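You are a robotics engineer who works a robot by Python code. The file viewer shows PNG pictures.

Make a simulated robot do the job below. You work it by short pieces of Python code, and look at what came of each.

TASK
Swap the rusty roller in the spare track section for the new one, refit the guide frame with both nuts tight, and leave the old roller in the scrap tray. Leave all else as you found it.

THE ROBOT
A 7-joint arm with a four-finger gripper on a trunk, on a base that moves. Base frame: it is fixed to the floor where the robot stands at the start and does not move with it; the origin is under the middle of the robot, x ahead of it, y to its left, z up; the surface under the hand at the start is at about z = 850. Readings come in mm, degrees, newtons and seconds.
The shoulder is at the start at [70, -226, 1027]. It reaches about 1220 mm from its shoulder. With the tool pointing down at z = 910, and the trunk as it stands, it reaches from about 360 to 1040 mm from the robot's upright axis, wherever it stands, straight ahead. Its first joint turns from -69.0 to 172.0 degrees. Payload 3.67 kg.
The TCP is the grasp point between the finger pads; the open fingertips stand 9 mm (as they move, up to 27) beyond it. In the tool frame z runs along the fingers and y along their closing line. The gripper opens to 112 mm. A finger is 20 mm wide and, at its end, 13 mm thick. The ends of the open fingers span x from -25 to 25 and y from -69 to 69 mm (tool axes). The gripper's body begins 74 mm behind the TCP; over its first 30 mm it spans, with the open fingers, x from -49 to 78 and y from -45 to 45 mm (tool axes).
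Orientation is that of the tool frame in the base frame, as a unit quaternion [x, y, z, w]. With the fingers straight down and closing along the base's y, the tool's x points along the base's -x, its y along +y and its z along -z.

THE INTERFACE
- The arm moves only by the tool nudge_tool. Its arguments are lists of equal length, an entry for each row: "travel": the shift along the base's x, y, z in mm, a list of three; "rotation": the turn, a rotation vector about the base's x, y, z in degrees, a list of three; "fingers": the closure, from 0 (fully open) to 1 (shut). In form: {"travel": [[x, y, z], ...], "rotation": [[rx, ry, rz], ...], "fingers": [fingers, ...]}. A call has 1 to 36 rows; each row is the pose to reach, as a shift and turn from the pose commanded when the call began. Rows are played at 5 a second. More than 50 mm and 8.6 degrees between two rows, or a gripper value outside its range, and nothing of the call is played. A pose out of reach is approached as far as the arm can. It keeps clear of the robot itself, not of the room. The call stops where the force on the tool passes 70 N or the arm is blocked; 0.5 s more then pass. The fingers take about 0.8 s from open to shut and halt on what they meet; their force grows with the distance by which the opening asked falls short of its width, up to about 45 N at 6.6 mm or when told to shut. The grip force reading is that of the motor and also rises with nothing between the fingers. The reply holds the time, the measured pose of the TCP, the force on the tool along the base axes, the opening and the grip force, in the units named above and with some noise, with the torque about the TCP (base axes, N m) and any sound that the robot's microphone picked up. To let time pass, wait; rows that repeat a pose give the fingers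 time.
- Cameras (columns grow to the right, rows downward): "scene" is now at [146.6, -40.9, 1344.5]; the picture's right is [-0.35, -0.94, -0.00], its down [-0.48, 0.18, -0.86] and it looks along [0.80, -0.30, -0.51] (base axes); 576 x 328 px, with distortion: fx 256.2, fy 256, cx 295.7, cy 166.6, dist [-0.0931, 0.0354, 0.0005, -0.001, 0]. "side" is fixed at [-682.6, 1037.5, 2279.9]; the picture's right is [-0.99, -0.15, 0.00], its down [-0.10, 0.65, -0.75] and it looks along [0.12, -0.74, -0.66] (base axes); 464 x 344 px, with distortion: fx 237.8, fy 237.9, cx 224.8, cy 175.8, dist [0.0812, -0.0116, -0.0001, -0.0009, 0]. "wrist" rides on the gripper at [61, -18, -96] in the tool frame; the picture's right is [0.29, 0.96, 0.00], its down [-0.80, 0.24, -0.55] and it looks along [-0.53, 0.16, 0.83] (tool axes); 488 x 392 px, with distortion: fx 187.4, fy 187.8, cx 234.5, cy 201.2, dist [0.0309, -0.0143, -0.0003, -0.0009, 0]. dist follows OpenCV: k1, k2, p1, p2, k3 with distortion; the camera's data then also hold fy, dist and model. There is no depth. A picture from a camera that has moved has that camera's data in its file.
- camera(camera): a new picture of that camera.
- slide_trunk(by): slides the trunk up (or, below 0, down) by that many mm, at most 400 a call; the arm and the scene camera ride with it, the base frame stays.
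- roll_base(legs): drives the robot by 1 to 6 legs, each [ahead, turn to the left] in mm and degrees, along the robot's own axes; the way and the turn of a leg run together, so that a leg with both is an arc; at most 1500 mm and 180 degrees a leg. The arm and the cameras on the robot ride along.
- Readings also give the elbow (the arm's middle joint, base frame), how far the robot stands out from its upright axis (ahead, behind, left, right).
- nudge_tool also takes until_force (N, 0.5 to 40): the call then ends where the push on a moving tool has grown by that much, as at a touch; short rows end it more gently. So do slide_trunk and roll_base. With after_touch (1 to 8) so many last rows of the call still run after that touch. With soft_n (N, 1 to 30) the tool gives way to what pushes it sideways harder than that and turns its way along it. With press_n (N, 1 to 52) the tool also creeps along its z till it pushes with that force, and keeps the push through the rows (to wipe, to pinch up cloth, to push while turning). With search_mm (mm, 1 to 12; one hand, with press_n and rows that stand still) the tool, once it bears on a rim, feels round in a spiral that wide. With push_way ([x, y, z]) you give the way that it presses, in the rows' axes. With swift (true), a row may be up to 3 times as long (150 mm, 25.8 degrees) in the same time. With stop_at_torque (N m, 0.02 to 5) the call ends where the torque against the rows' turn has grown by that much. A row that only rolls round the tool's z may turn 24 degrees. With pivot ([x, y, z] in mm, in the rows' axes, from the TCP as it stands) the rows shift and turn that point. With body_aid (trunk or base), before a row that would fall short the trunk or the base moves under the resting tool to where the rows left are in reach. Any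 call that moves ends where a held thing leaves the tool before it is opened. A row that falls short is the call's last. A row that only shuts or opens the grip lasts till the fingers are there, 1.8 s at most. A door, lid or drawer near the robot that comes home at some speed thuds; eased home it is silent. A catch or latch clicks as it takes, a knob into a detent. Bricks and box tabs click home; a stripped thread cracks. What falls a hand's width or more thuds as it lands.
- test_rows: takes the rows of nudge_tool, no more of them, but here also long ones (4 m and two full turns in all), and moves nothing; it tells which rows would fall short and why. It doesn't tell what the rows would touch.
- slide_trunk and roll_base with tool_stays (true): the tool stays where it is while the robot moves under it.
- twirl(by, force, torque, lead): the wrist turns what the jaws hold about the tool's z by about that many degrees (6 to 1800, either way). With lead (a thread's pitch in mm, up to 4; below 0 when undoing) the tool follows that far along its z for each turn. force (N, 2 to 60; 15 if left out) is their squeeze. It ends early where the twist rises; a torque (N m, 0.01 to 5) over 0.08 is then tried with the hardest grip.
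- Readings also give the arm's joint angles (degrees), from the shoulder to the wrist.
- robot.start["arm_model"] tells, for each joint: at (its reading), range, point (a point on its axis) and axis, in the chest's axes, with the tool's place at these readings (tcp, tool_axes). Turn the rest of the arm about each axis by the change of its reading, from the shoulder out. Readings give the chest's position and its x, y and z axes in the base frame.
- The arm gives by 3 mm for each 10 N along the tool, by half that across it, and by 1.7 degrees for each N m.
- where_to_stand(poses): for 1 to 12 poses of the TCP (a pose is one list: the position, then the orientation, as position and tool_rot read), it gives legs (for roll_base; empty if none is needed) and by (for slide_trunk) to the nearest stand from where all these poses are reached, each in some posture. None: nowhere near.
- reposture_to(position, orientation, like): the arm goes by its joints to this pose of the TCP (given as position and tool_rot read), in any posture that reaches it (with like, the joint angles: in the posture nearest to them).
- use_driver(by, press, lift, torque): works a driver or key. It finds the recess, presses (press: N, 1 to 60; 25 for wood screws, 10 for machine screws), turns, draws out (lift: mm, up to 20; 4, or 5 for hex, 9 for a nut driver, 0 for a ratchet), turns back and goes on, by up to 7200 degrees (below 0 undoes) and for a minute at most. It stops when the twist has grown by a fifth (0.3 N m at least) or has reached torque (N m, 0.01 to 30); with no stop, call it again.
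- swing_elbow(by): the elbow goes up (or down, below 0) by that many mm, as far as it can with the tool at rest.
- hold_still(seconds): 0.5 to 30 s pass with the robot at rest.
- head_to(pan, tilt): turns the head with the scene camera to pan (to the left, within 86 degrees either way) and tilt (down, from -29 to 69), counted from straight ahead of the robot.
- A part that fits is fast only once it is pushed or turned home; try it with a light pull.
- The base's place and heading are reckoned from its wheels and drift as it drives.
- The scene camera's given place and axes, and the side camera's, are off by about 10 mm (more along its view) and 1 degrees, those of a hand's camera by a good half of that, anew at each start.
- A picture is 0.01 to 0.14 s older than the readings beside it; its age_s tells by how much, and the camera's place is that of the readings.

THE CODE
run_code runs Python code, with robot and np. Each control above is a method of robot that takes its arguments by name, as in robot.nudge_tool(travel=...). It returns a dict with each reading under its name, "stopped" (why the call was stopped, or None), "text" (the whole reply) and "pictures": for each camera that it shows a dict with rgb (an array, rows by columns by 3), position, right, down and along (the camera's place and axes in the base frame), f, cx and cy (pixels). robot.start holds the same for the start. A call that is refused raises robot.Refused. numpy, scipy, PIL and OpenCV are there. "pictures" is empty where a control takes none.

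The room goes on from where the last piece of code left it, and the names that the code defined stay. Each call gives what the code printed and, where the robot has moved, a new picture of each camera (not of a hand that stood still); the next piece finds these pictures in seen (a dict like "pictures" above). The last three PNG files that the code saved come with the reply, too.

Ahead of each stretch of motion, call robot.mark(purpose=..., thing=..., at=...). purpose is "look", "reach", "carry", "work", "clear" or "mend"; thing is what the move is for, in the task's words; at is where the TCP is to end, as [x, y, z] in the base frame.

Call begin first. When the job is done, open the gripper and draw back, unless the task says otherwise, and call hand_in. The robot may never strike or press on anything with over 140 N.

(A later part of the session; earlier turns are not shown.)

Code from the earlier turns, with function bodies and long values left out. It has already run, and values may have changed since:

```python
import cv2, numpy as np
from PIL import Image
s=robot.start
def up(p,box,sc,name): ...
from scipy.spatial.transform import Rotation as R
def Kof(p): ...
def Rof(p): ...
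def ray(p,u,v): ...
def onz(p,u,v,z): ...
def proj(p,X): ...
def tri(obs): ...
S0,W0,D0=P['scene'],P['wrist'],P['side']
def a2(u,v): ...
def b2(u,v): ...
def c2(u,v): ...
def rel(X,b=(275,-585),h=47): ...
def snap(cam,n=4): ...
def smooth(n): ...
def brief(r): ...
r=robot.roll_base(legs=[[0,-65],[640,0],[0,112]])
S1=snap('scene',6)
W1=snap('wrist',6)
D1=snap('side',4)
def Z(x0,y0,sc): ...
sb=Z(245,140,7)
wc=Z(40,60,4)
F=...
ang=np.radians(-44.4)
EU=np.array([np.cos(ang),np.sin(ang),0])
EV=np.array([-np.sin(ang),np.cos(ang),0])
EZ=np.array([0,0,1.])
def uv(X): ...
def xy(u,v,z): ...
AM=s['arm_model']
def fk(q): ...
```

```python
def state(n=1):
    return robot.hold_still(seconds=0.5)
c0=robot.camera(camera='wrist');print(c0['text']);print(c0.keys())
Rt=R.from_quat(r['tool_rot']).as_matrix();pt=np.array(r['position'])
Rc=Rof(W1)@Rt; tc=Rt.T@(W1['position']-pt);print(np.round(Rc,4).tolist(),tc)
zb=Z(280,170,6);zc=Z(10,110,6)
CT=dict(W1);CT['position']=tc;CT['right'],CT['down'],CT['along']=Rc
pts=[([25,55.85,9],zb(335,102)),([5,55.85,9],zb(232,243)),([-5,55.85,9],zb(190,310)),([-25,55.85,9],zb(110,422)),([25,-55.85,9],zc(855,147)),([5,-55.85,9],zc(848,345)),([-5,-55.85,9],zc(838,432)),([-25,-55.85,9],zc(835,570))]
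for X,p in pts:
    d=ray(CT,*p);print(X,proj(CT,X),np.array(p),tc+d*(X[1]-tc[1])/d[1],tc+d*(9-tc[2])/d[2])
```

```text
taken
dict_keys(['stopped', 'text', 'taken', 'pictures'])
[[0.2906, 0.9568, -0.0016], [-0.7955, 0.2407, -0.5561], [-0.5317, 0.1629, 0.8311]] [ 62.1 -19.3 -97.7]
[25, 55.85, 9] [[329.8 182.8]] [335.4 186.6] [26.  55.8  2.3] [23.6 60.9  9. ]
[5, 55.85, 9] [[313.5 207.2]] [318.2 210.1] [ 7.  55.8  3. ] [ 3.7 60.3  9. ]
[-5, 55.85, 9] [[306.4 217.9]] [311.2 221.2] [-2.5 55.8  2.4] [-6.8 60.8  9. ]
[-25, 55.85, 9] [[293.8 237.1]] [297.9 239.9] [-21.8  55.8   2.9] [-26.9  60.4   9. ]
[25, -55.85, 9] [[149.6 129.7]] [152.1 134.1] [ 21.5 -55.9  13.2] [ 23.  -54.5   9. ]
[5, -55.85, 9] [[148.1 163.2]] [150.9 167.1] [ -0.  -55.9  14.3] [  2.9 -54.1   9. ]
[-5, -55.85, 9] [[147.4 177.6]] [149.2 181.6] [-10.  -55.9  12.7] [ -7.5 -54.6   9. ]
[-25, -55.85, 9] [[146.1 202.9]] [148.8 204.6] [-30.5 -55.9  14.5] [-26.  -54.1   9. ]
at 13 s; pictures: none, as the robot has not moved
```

```python
LOG=[]
def Rdown(yaw):  # yaw 0: tool y along -EU (hand camera on the robot's side)
    return R.from_euler('z',45.6+yaw,degrees=True)*R.from_quat([0,1,0,0])
cmd={'p':np.array(r['position'],float),'R':R.from_quat(r['tool_rot']),'f':0.0}
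last=r
def sync(r):
    cmd['p']=np.array(r['position'],float);cmd['R']=R.from_quat(r['tool_rot'])
def plan(way,step=38,astep=7.0,ease=True):
    # way: list of (pos, Rot, fingers); one flowing path through them
    P=[cmd['p']]+[np.array(w[0],float) for w in way];Q=[cmd['R']]+[w[1] for w in way];Fi=[cmd['f']]+[w[2] for w in way]
    L=[max(np.linalg.norm(P[i+1]-P[i])/step,np.degrees((Q[i+1]*Q[i].inv()).magnitude())/astep,1e-3) for i in range(len(way))]
    C=np.r_[0,np.cumsum(L)];n=max(int(np.ceil(C[-1]*1.1)),2)
    t=np.arange(1,n+1)/n
    if ease: t=0.5*t+0.5*t*t*(3-2*t)
    tr=[];ro=[];fi=[]
    for s_ in t*C[-1]:
        i=min(np.searchsorted(C,s_-1e-9)-1,len(way)-1);i=max(i,0);k=(s_-C[i])/L[i]
        p=P[i]+(P[i+1]-P[i])*k;q=R.from_rotvec((Q[i+1]*Q[i].inv()).as_rotvec()*k)*Q[i]
        tr.append([float(x) for x in p-P[0]]);ro.append([float(x) for x in np.degrees((q*Q[0].inv()).as_rotvec())]);fi.append(float(np.clip(Fi[i]+(Fi[i+1]-Fi[i])*k,0,1)))
    return tr,ro,fi
def go(way,step=38,astep=7.0,hold=0,**kw):
    global last
    tr,ro,fi=plan(way,step,astep)
    for i in range(hold): tr.append(tr[-1]);ro.append(ro[-1]);fi.append(fi[-1])
    r=robot.nudge_tool(travel=tr,rotation=ro,fingers=fi,**kw)
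    cmd['f']=way[-1][2]
    if r['stopped']: sync(r)
    else: cmd['p']=np.array(way[-1][0],float);cmd['R']=way[-1][1]
    last=r;show(r);return r
def yawof(q):
    d=(q*Rdown(0).inv()).as_rotvec(degrees=True);return d
def show(r):
    brief(r);print('uv',uv(r['position']),'rot',yawof(R.from_quat(r['tool_rot'])),'cmd',uv(cmd['p']),'elbow uv',uv(r['elbow']),'trunk',r['trunk travel left (down, up)'])
def look(name,n=5):
    w=snap('wrist',n);s_=snap('scene',n)
    V[name]=dict(w=w,s=s_,r=last);return w,s_
V={'1':dict(w=W1,s=S1,r=r)}
robot.mark(purpose='reach',thing='front nut',at=[803,-304,938])
go([(xy(795,340,1030),Rdown(0),0.5)])
W2,S2=look('2')
up(W2,(60,20,400,320),3.5,'a.png')
up(S2,(150,100,415,285),4.5,'b.png')
```

```text
{'t': 14.7, 'position': [806.2, -311.1, 1028.0], 'tool_rot': [-0.389, 0.921, 0.001, 0.001], 'force': [-0.1, -0.3, -0.1], 'wrist_torque': [0.01, 0.03, 0.03], 'finger_gap': 56.2, 'grasp_force': 0.0, 'joint angles': [152.6, 45.9, 44.7, 125.4, -53.6, -74.9, 59.3], 'stopped': None}
["joints allow a turn about the tool's z of: [130.0, -240.0]"]
uv [ 793.7  341.8 1028. ] rot [ 0.2 -0.1  0.2] cmd [ 795.  340. 1030.] elbow uv [1182.5   77.2 1352.4] trunk [-476.0, 364.0]
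at 15 s; pictures: scene, wrist, side, a.png, b.png
```

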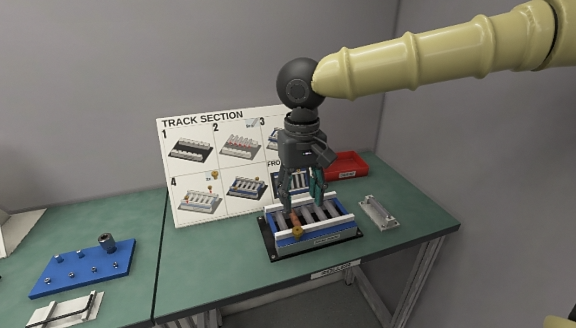

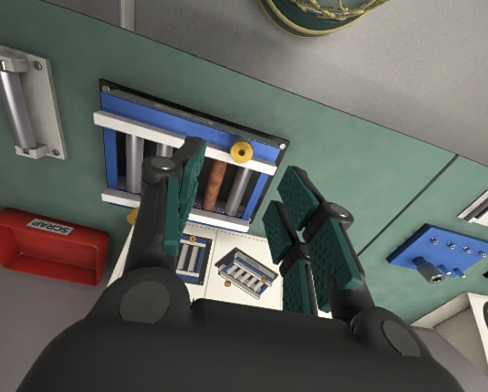

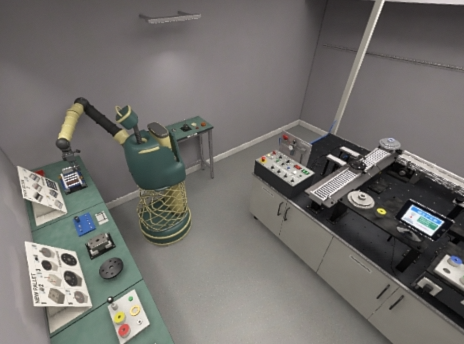

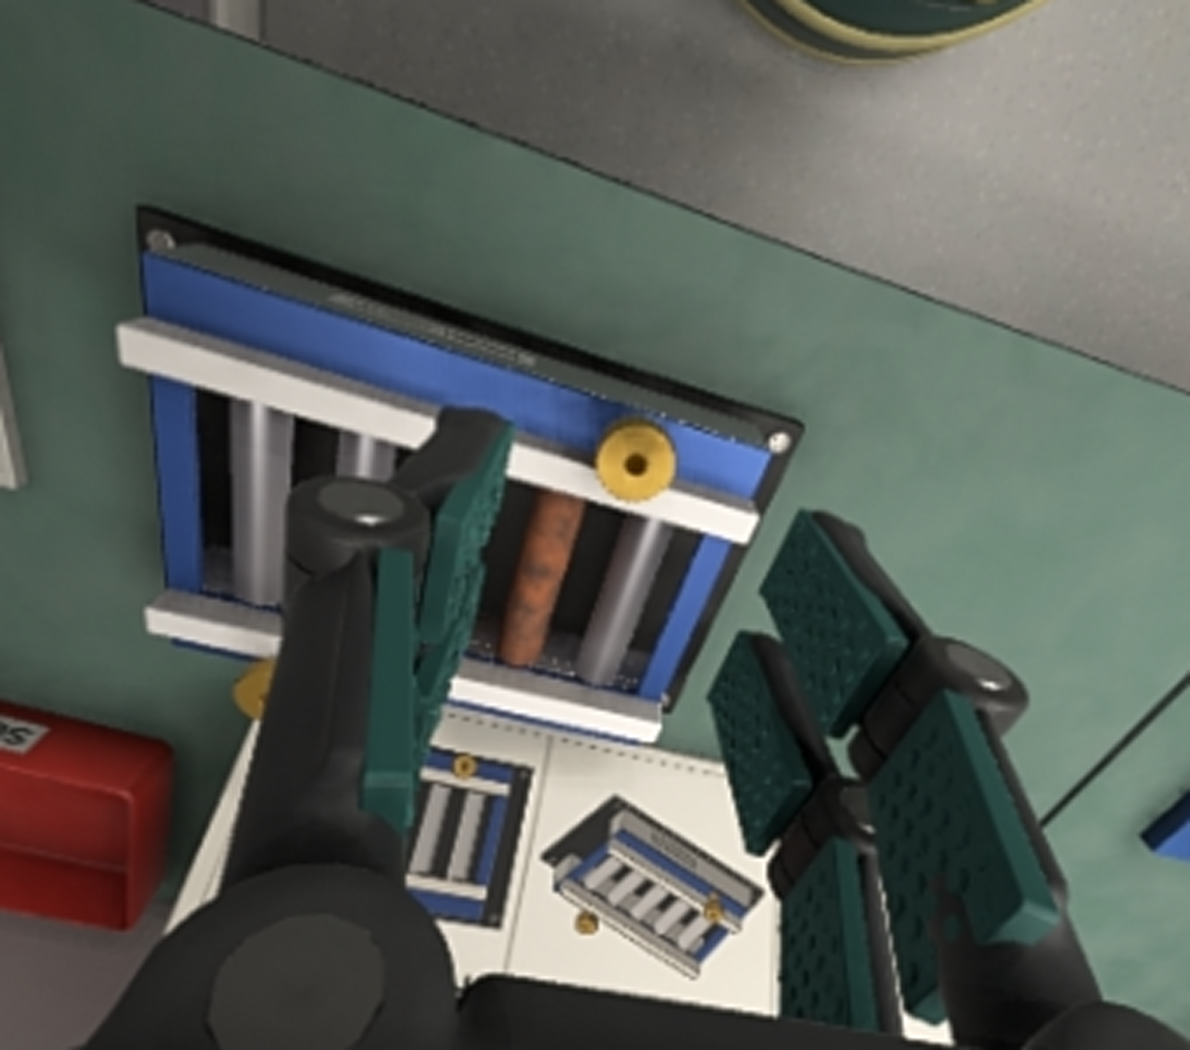

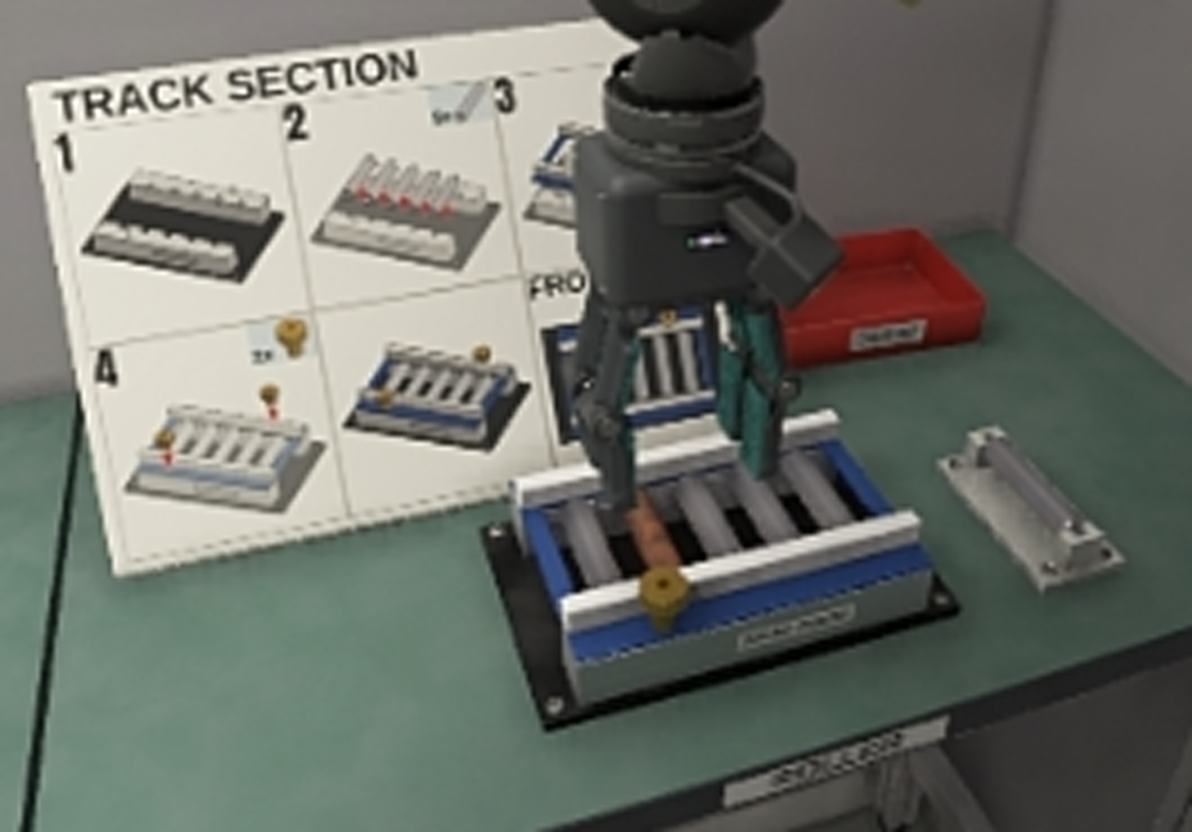

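```python
robot.mark(purpose='reach',thing='front nut (elbow away from the wall)',at=list(map(float,cmd['p'])))
r=robot.swing_elbow(by=170);last=r;show(r);print(r['stands out'])
```

```text
{'t': 16.3, 'position': [805.7, -311.0, 1028.3], 'tool_rot': [-0.389, 0.921, 0.001, 0.001], 'force': [-0.3, 0.2, 0.5], 'wrist_torque': [-0.01, 0.01, 0.0], 'finger_gap': 56.2, 'grasp_force': 0.0, 'joint angles': [168.9, 24.6, 19.6, 125.5, -32.6, -56.1, 37.7], 'stopped': None}
['out of reach, approached as far as the arm can: row 1']
uv [ 793.2  341.5 1028.3] rot [ 0.2 -0.1  0.2] cmd [ 795.  340. 1030.] elbow uv [1035.9   -0.3 1488.6] trunk [-476.0, 364.0]
[613.0, 280.0, 300.0, 513.0]
at 16 s; pictures: scene, wrist, side
```

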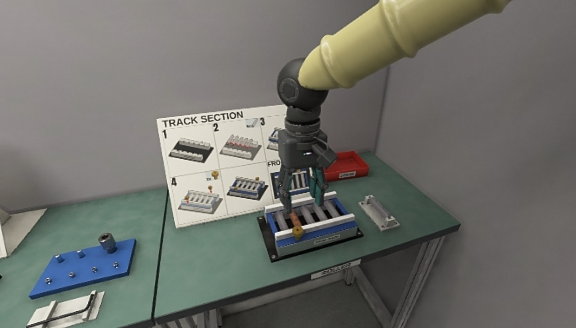

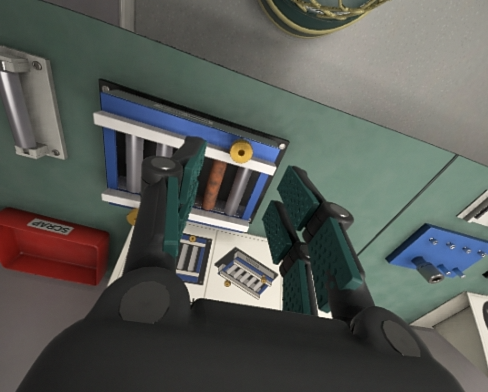

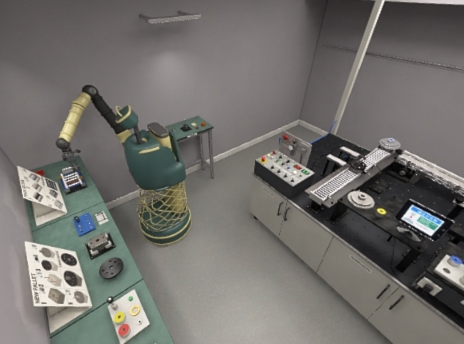

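```python
robot.mark(purpose='reach',thing='front nut',at=[803,-304,938])
go([(xy(788,345,975),Rdown(-90),0.66)])
W3,S3=look('3')
up(W3,(60,20,400,320),3.5,'a.png')
up(S3,(240,150,370,275),8,'b.png')
```

```text
{'t': 19.7, 'position': [805.1, -304.1, 976.2], 'tool_rot': [0.377, 0.926, 0.001, 0.0], 'force': [0.4, -0.2, -0.5], 'wrist_torque': [0.0, 0.01, 0.05], 'finger_gap': 38.2, 'grasp_force': 0.0, 'joint angles': [168.9, 3.1, 5.8, 127.5, -6.3, -41.7, 101.6], 'stopped': None}
["joints allow a turn about the tool's z of: [60.0, -330.0]"]
uv [788.  346.  976.2] rot [  0.1   0.  -89.9] cmd [788. 345. 975.] elbow uv [ 854.7    6.5 1529.8] trunk [-476.0, 364.0]
at 20 s; pictures: scene, wrist, side, a.png, b.png
```

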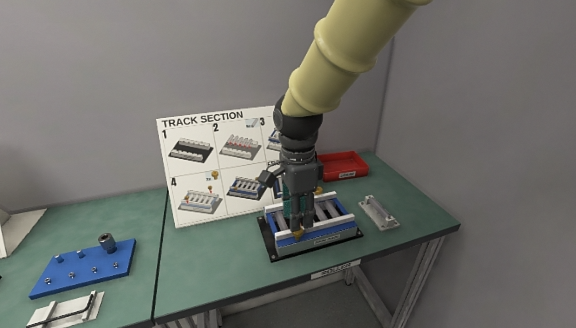

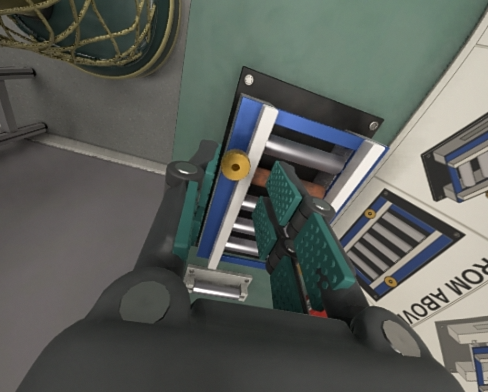

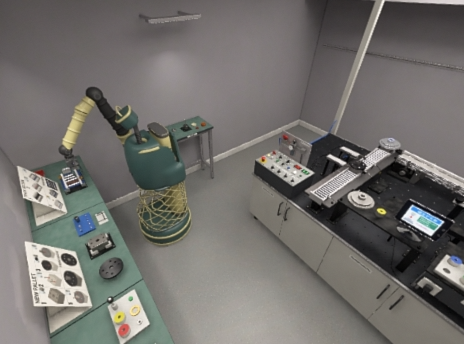

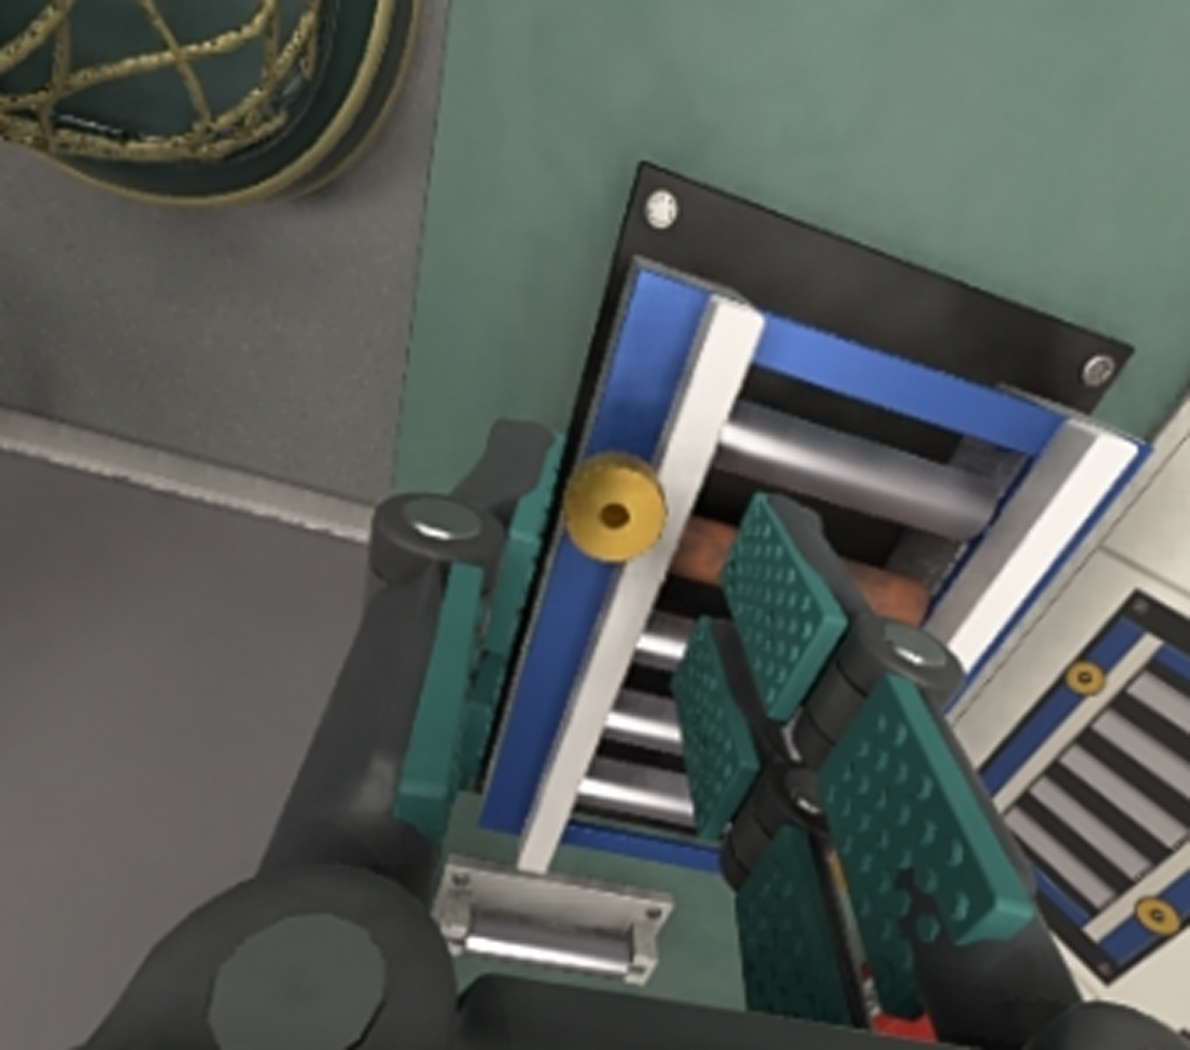

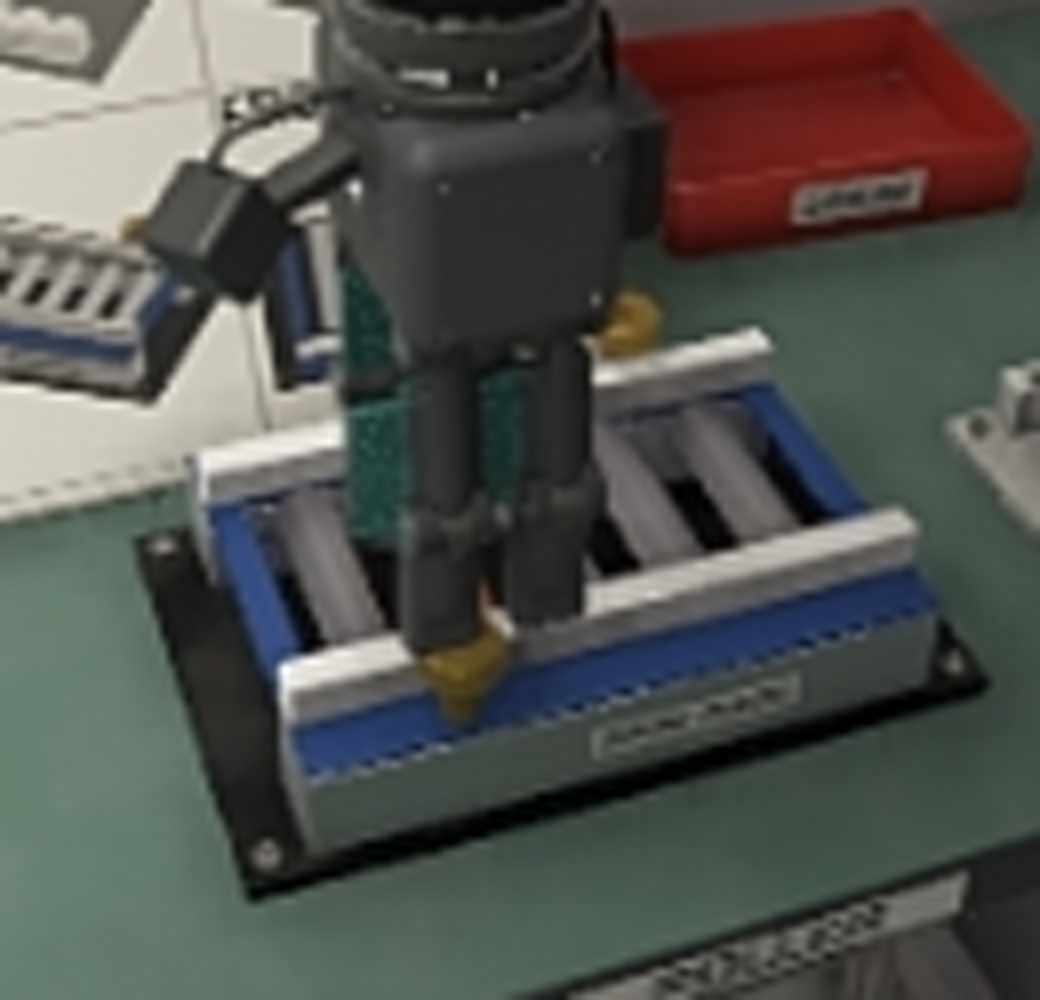

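```python
def grid(p,box,sc,name,marks=None,gain=1.0,step=10):
    rgb=p['rgb'];x0,y0,x1,y1=box
    im=cv2.resize(np.ascontiguousarray(rgb[y0:y1,x0:x1]),None,fx=sc,fy=sc,interpolation=cv2.INTER_CUBIC)
    if gain!=1: im=(255*(im/255.)**(1/gain)).astype(np.uint8)
    im=np.ascontiguousarray(im)
    if marks is not None:
        for m in marks:
            m=np.atleast_2d(m);q=((m-[x0,y0]+.5)*sc-.5)
            if len(q)==1: cv2.drawMarker(im,tuple(int(round(a)) for a in q[0]),(255,0,255),cv2.MARKER_CROSS,11,1)
            else: cv2.polylines(im,[np.round(q*16).astype(np.int32)],False,(255,0,255),1,cv2.LINE_AA,4)
    Image.fromarray(im).save(name)
print(last['pictures'].keys())
for k in V:
    rr=V[k]['r'];Rt=R.from_quat(rr['tool_rot']).as_matrix();pt=np.array(rr['position'])
    if 'wrist' in rr['pictures']:
        w=rr['pictures']['wrist'];print(np.round(Rof(w)@Rt,4).tolist(),Rt.T@(w['position']-pt))
    w=V[k]['w'];print('  avg',np.round(Rof(w)@Rt,4).tolist(),Rt.T@(w['position']-pt))
Rt=R.from_quat(s['tool_rot']).as_matrix();print(np.round(Rof(W0)@Rt,4).tolist(),Rt.T@(W0['position']-s['position']))
grid(W1,(125,95,275,225),8,'a.png',gain=1.3)
grid(W2,(85,70,300,245),6,'b.png',gain=1.3)
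grid(W3,(180,55,400,235),6,'c.png',gain=1.3)
```

```text
dict_keys([])
  avg [[0.2906, 0.9568, -0.0016], [-0.7955, 0.2407, -0.5561], [-0.5317, 0.1629, 0.8311]] [ 62.1 -19.3 -97.7]
  avg [[0.2861, 0.9582, -0.0011], [-0.797, 0.2373, -0.5554], [-0.532, 0.1597, 0.8316]] [ 62.  -20.  -96.3]
  avg [[0.2877, 0.9577, -0.0011], [-0.7967, 0.2387, -0.5553], [-0.5315, 0.1606, 0.8317]] [ 60.  -20.6 -96.3]
[[0.2866, 0.9581, 0.0009], [-0.7978, 0.2391, -0.5535], [-0.5305, 0.1579, 0.8328]] [ 60.9 -19.1 -96.9]
at 20 s; pictures: a.png, b.png, c.png
```

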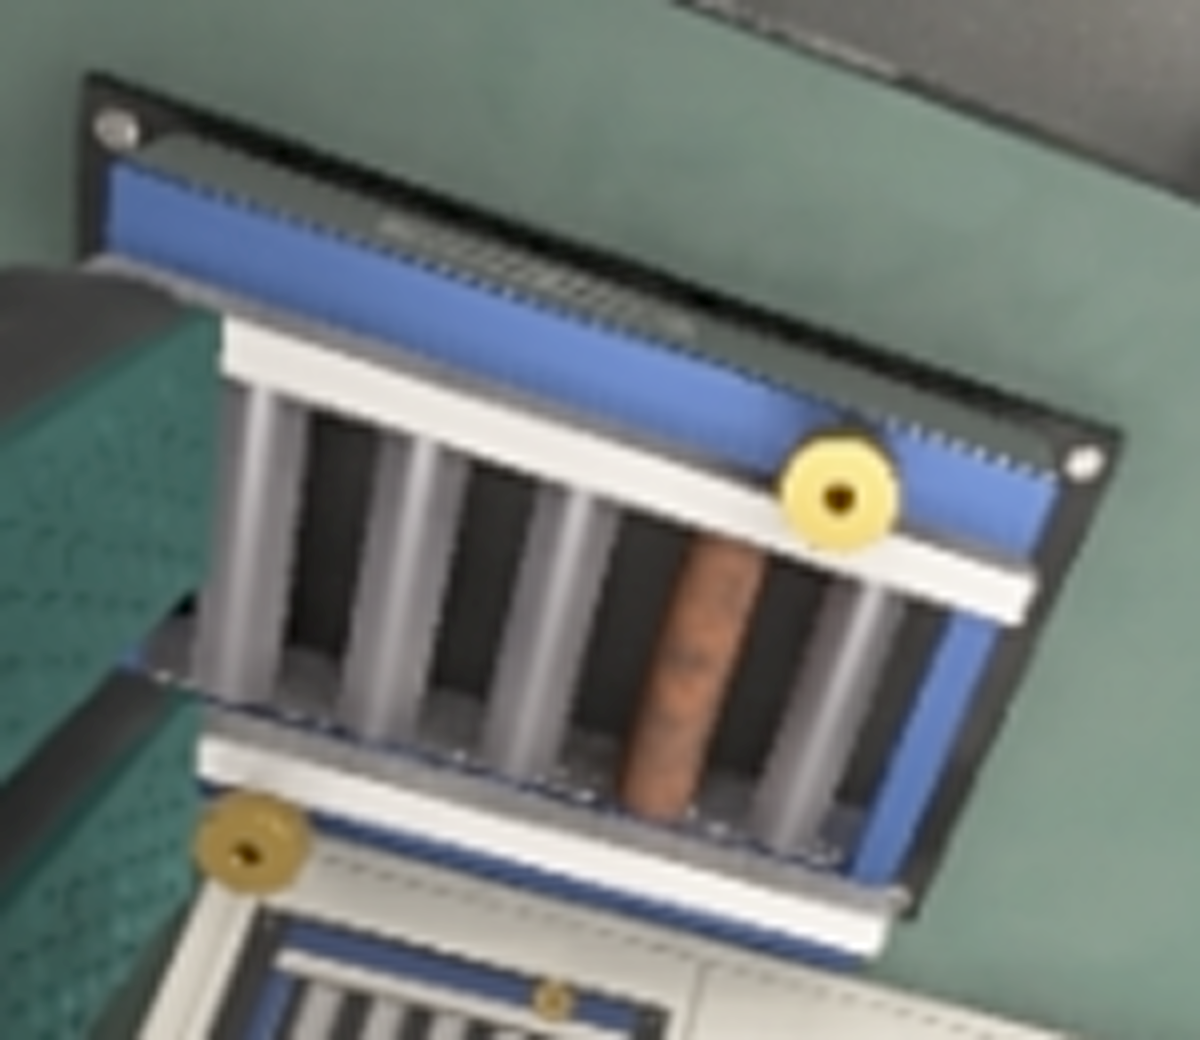

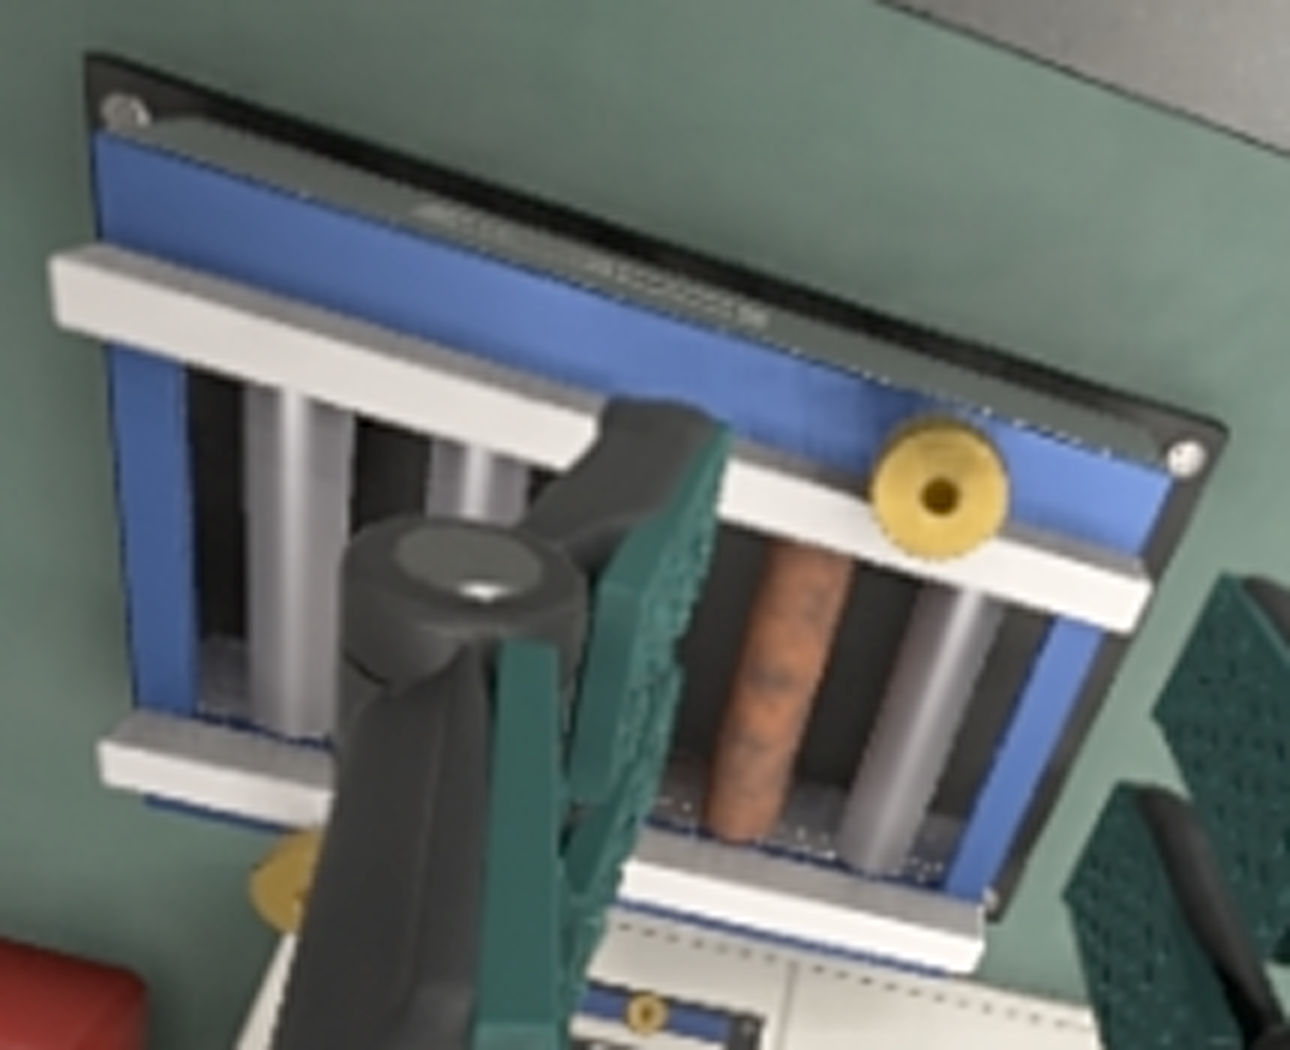

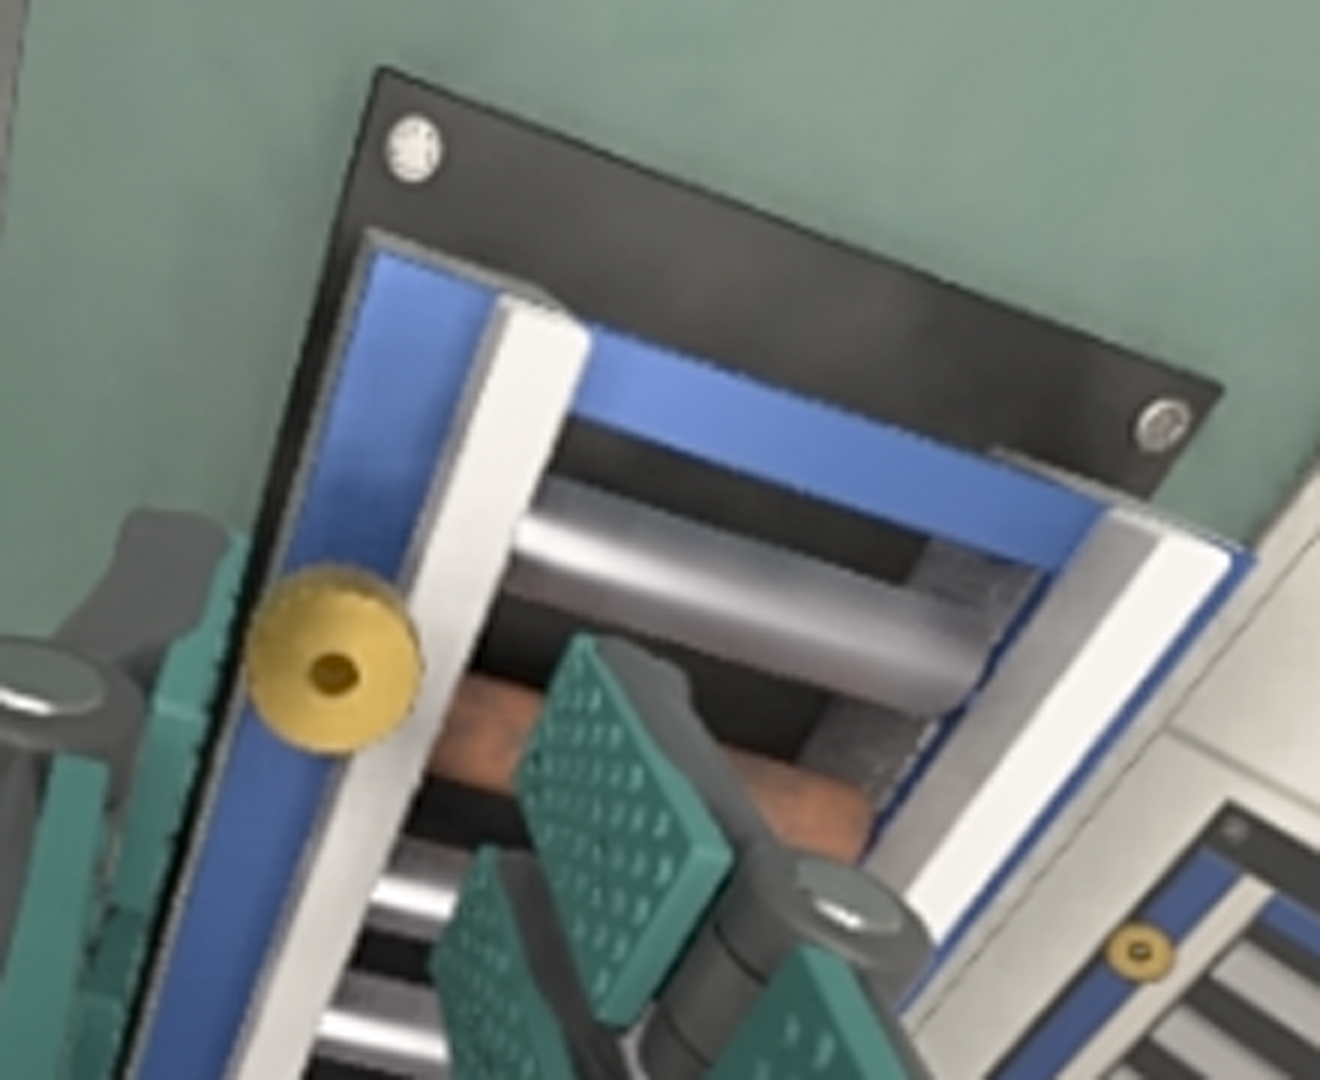

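```python
for i in range(4):
    w=robot.camera(camera='wrist')['pictures']['wrist'];print(w['position'],np.round(w['along'],4).tolist(),np.round(w['right'],4).tolist())
za=Z(125,95,8);zb2=Z(85,70,6);zc2=Z(180,55,6);z3=Z(60,20,3.5);s8=Z(240,150,8)
OBS=[]
def add(name,view,cam,px,wt=1.0): OBS.append((name,view,cam,np.array(px,float),wt))
for n,a,b,c,d in [
 ('screwFL',(1083,461),(1186,456),(414,148),(197,816)),
 ('screwFR',(116,129),(124,111),None,(797,652)),
 ('screwBL',None,None,(1162,423),(108,546)),
 ('plateFL',(1124,430),(1229,426),(379,66),None),
 ('plateFR',(88,72),(85,52),None,None),
 ('plateBL',(914,918),(999,920),(1226,386),(82,541)),
 ('nut1',(840,497),(939,495),(336,675),(366,628)),
 ('nut2',(247,853),None,None,(511,346)),
 ('blueFL',(1059,481),(1172,475),(377,250),None),
 ('blueFR',(112,163),(94,130),None,None),
 ('railF_Lf',(1034,577),(1151,584),(508,302),(213,662)),
 ('railF_Lb',(1016,626),(1127,633),(592,333),(208,651)),
 ('railF_Rf',None,(49,265),None,(766,530)),
 ('railF_Rb',None,(55,324),None,(752,513)),
 ('railB_Lf',(891,921),(985,941),(1170,533),(139,482)),
 ('railB_Lb',(877,957),(972,973),(1232,557),(131,467)),
 ('railB_Rf',None,(98,745),None,(640,371)),
 ('railB_Rb',None,(101,781),None,(628,357)),
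 ('cardnutA',(552,1000),(646,1013),None,(283,380)),
 ]:
    if a: add(n,'1','w',za(*a))
    if b: add(n,'2','w',zb2(*b))
    if c: add(n,'3','w',zc2(*c))
    if d: add(n,'1','s',sb(*d),0.7)
add('cardnutA','3','w',zc2(1140,952))
add('cardnutB','1','w',wc(488,726));add('cardnutB','3','w',z3(1157,915));add('cardnutB','1','s',sb(374,212),.7)
add('crscrewF','1','w',wc(217,136));add('crscrewF','3','w',z3(461,878));add('crscrewF','1','s',sb(965,604),.7);add('crscrewF','2','w',(37.5,65.5),.5)
add('crscrewB','3','w',z3(653,913));add('crscrewB','1','s',sb(820,442),.7)
from scipy.optimize import least_squares
Rc0=Rof(dict(right=[0.2877,0.9577,-0.0006],down=[-0.7968,0.2389,-0.555],along=[-0.5314,0.1603,0.8318]));tc0=np.array([61.1,-19.3,-96.7])
def toolpose(w):
    Rt=Rof(w).T@Rc0   # tool axes in base
    return np.array(w['position'])-Rt@tc0,Rt
def corr(p,x):
    # x: rotation (deg, camera axes) and shift (camera axes)
    q=dict(p);M=Rof(p);M2=R.from_rotvec(np.radians(x[:3])).as_matrix()@M
    q['right'],q['down'],q['along']=M2;q['position']=np.array(p['position'])+M.T@x[3:6];return q
CT0=dict(W1);CT0['position']=tc0;CT0['right'],CT0['down'],CT0['along']=Rc0
FING=[] # (gap, side, xi, px)
for X,p in pts[:5]: FING.append((111.7,np.sign(X[1]),X[0],p))
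FING.append((111.7,-1,-5,pts[6][1]))
for xi,p in [(25,(1228,573)),(5,(1152,714)),(-5,(1119,784)),(-25,(1062,895))]: FING.append((56.2,1,xi,zb2(*p)))
FING.append((56.2,-1,25,zb2(737,428)))
for xi,p in [(25,(580,634)),(5,(512,777)),(-5,(480,848)),(-25,(430,962))]: FING.append((38.2,1,xi,zc2(*p)))
FING.append((38.2,-1,25,zc2(250,538)))
def solve(verbose=True,fw=0.5):
    global CW,CS,PT,TIP
    names=sorted({o[0] for o in OBS if sum(1 for q in OBS if q[0]==o[0])>1});gaps=sorted({f[0] for f in FING})
    X0=[tri([(V[o[1]][o[2]],*o[3]) for o in OBS if o[0]==n])[0] for n in names]
    def res(x,split=False):
        cw,cs=x[:6],x[6:12];tips=dict(zip(gaps,x[14:14+len(gaps)]));Pn=dict(zip(names,x[14+len(gaps):].reshape(-1,3)))
        cams={}
        out=[]
        for n,vw,c,px,wt in OBS:
            if n in Pn:
                if (vw,c) not in cams: cams[vw,c]=corr(V[vw][c],cw if c=='w' else cs)
                out.append((proj(cams[vw,c],Pn[n])[0]-px)*wt/0.4)
        ct=corr(CT0,cw);o2=[]
        for g,sd,xi,px in FING:
            xx=np.sign(xi)*(x[12] if abs(xi)>10 else x[13])
            o2.append((proj(ct,[xx,sd*g/2,tips[g]])[0]-px)*fw/0.4)
        if split: return out,o2,Pn,tips
        return np.r_[np.ravel(out),np.ravel(o2),cw[:3]/0.6,cw[3:]/5,cs[:3]/1,cs[3:]/10,(x[12]-25)/1,(x[13]-5)/1]
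    x0=np.r_[np.zeros(12),25,5,[20]*len(gaps),np.ravel(X0)]
    so=least_squares(res,x0,loss='soft_l1');x=so.x;CW,CS=x[:6],x[6:12]
    out,o2,PT,TIP=res(x,True)
    if verbose:
        print('CW',np.round(CW,2).tolist(),'CS',np.round(CS,2).tolist(),'cam in tool',corr(CT0,CW)['position'],'fx',x[12:14],'tips',{k:round(v,1) for k,v in TIP.items()})
        oo=[o for o in OBS if o[0] in PT]
        for n in names: print(n,uv(PT[n]),[(o[1]+o[2],np.round(e*.4/o[4],1).tolist()) for o,e in zip(oo,out) if o[0]==n])
        print('fingers',np.round(np.array(o2)*.4/fw,1).tolist())
solve(fw=0.01)
solve()
```

```text
[ 747.7 -277.1 1072.5] [0.4932, -0.2548, -0.8317] [0.463, 0.8863, 0.0031]
[ 747.7 -277.1 1072.5] [0.4932, -0.2548, -0.8317] [0.463, 0.8863, 0.0031]
[ 747.7 -277.1 1072.5] [0.4932, -0.2548, -0.8317] [0.463, 0.8863, 0.0031]
[ 747.7 -277.1 1072.5] [0.4932, -0.2548, -0.8317] [0.463, 0.8863, 0.0031]
CW [0.45, -0.32, 0.08, -1.76, -4.27, -1.76] CS [-0.08, -0.29, -0.24, -1.25, 0.29, -4.77] cam in tool [ 64.9 -22.3 -95.8] fx [25.  5.] tips {38.2: np.float64(28.0), 56.2: np.float64(25.7), 111.7: np.float64(8.8)}
blueFL [737.6 334.6 889.9] [('1w', [-0.2, 0.2]), ('2w', [-0.0, -0.0]), ('3w', [-0.1, -0.1])]
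blueFR [946.4 334.6 890.4] [('1w', [0.2, -0.4]), ('2w', [-0.1, 0.2])]
cardnutA [816.3 534.3 879.5] [('1w', [-0.0, -0.0]), ('2w', [0.0, -0.2]), ('1s', [-0.0, 0.1]), ('3w', [0.1, 0.1])]
cardnutB [869.2 565.9 936.2] [('1w', [-0.0, -0.0]), ('3w', [0.0, 0.0]), ('1s', [0.0, 0.0])]
crscrewB [1030.2  441.1  859. ] [('3w', [0.0, 0.0]), ('1s', [-0.0, 0.1])]
crscrewF [1031.2  336.   857.5] [('1w', [0.2, 0.0]), ('3w', [0.2, -0.0]), ('1s', [-0.2, 0.2]), ('2w', [-0.9, -0.4])]
nut1 [787.7 343.4 919.9] [('1w', [-0.2, 0.1]), ('2w', [-0.2, 0.3]), ('3w', [-0.4, -0.3]), ('1s', [-0.1, -0.2])]
nut2 [897.8 479.7 916. ] [('1w', [-0.0, -0.1]), ('1s', [-0.2, -0.1])]
plateBL [716.6 490.3 853. ] [('1w', [-0.1, 0.4]), ('2w', [0.1, 0.0]), ('3w', [-0.1, 0.0]), ('1s', [-0.1, 0.2])]
plateFL [716.6 329.6 850.5] [('1w', [0.2, 0.6]), ('2w', [-0.2, -0.1]), ('3w', [-0.1, -0.0])]
plateFR [965.8 329.2 855.8] [('1w', [-0.1, 0.1]), ('2w', [0.1, -0.1])]
railB_Lb [737.4 466.4 907.3] [('1w', [-0.2, -0.3]), ('2w', [0.0, -0.0]), ('3w', [0.1, -0.1]), ('1s', [0.7, -0.5])]
railB_Lf [737.2 456.1 906.1] [('1w', [-0.3, 0.2]), ('2w', [0.1, 0.1]), ('3w', [-0.1, -0.1]), ('1s', [0.4, 0.1])]
railB_Rb [946.8 466.6 907.7] [('2w', [0.0, 0.0]), ('1s', [0.2, -0.1])]
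railB_Rf [947.3 457.4 906.6] [('2w', [0.0, 0.0]), ('1s', [0.1, -0.0])]
railF_Lb [737.4 364.4 905.5] [('1w', [-0.0, -0.3]), ('2w', [0.3, -0.2]), ('3w', [0.2, 0.2]), ('1s', [-0.5, -0.1])]
railF_Lf [737.3 352.2 906. ] [('1w', [0.3, 0.2]), ('2w', [0.4, -0.4]), ('3w', [0.2, 0.4]), ('1s', [0.1, 1.8])]
railF_Rb [947.3 364.9 905.5] [('2w', [-0.0, -0.0]), ('1s', [-0.0, 0.0])]
railF_Rf [947.1 354.7 905.6] [('2w', [-0.0, -0.0]), ('1s', [-0.1, 0.0])]
screwBL [725.2 481.1 856.6] [('3w', [-0.0, 0.0]), ('1s', [-0.3, -0.1])]
screwFL [725.1 338.1 855.9] [('1w', [0.1, 0.2]), ('2w', [-0.2, 0.0]), ('3w', [-0.1, -0.0]), ('1s', [-0.1, 0.0])]
screwFR [958.9 337.6 856.9] [('1w', [0.1, -0.4]), ('2w', [0.0, 0.2]), ('1s', [0.4, -0.3])]
fingers [[-3.4, 1.4], [-2.6, 1.7], [-2.9, 1.0], [-2.3, 1.0], [0.6, 2.0], [0.8, 1.5], [-2.9, 0.6], [-2.0, 1.0], [-1.7, -0.0], [-1.5, 0.5], [-0.6, 1.1], [-2.4, 0.6], [-1.9, 0.9], [-1.3, -0.2], [-1.5, 0.1], [-0.6, 0.7]]
CW [0.14, -0.32, -0.22, -2.5, -1.96, -0.99] CS [0.19, -0.41, -0.65, -0.65, -3.23, 0.72] cam in tool [ 62.5 -22.3 -96.4] fx [24.7  5.2] tips {38.2: np.float64(25.1), 56.2: np.float64(23.1), 111.7: np.float64(7.2)}
blueFL [738.8 334.6 894. ] [('1w', [-0.4, 0.4]), ('2w', [0.2, -0.3]), ('3w', [0.1, -0.0])]
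blueFR [947.  335.2 889.3] [('1w', [0.1, -0.2]), ('2w', [-0.1, 0.1])]
cardnutA [817.1 531.  882.6] [('1w', [-0.0, 0.1]), ('2w', [0.0, -0.2]), ('1s', [-0.1, 0.1]), ('3w', [0.1, 0.1])]
cardnutB [869.8 562.  938.2] [('1w', [-0.0, -0.2]), ('3w', [0.1, 0.0]), ('1s', [-0.0, 0.0])]
crscrewB [1028.9  438.9  860. ] [('3w', [0.0, 0.0]), ('1s', [-0.0, 0.1])]
crscrewF [1030.8  335.2  857.5] [('1w', [0.3, 0.1]), ('3w', [0.4, 0.1]), ('1s', [0.1, 0.3]), ('2w', [-0.8, -1.0])]
nut1 [788.2 343.2 923.3] [('1w', [-0.3, 0.2]), ('2w', [0.0, -0.1]), ('3w', [-0.1, -0.1]), ('1s', [-0.2, -0.4])]
nut2 [897.9 478.  917.5] [('1w', [-0.1, -0.1]), ('1s', [-0.3, -0.1])]
plateBL [718.5 488.5 856.5] [('1w', [-0.2, 0.5]), ('2w', [0.1, 0.1]), ('3w', [-0.1, -0.0]), ('1s', [-0.0, 0.2])]
plateFL [717.9 329.8 855. ] [('1w', [-0.0, 0.9]), ('2w', [-0.1, -0.3]), ('3w', [-0.0, -0.0])]
plateFR [966.7 329.6 854.1] [('1w', [-0.2, 0.3]), ('2w', [0.1, -0.2])]
railB_Lb [739.3 464.4 910.5] [('1w', [-0.4, -0.4]), ('2w', [0.1, -0.1]), ('3w', [0.2, -0.1]), ('1s', [0.7, -0.5])]
railB_Lf [739.1 454.2 909.4] [('1w', [-0.4, 0.2]), ('2w', [0.2, -0.0]), ('3w', [-0.0, -0.1]), ('1s', [0.5, 0.1])]
railB_Rb [948.2 468.4 905.5] [('2w', [0.0, 0.0]), ('1s', [0.0, -0.0])]
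railB_Rf [948.7 459.1 904.5] [('2w', [-0.0, -0.0]), ('1s', [-0.1, 0.0])]
railF_Lb [738.7 363.8 909.2] [('1w', [-0.2, -0.3]), ('2w', [0.5, -0.7]), ('3w', [0.3, 0.2]), ('1s', [-0.5, -0.2])]
railF_Lf [738.6 351.7 910. ] [('1w', [0.1, 0.3]), ('2w', [0.7, -0.8]), ('3w', [0.3, 0.4]), ('1s', [0.1, 1.6])]
railF_Rb [947.6 365.6 905.1] [('2w', [-0.0, -0.0]), ('1s', [-0.1, 0.0])]
railF_Rf [947.4 355.4 905.3] [('2w', [-0.0, -0.0]), ('1s', [-0.1, 0.1])]
screwBL [727.  479.4 860. ] [('3w', [-0.0, 0.0]), ('1s', [-0.2, -0.1])]
screwFL [726.3 338.1 859.9] [('1w', [-0.0, 0.4]), ('2w', [-0.1, -0.2]), ('3w', [-0.0, -0.1]), ('1s', [-0.0, -0.1])]
screwFR [958.9 337.7 856.8] [('1w', [0.1, -0.1]), ('2w', [0.0, 0.1]), ('1s', [0.5, -0.2])]
fingers [[-0.8, -0.1], [-0.0, 0.3], [-0.6, 0.2], [-0.0, 0.3], [0.1, 0.1], [0.4, 0.6], [-1.0, -0.3], [-0.1, 0.2], [-0.1, -0.2], [0.1, 0.4], [-0.4, -0.0], [-0.8, -0.1], [-0.2, 0.3], [0.1, -0.1], [-0.1, 0.3], [-0.2, -0.2]]
at 20 s; pictures: none, as the robot has not moved
```

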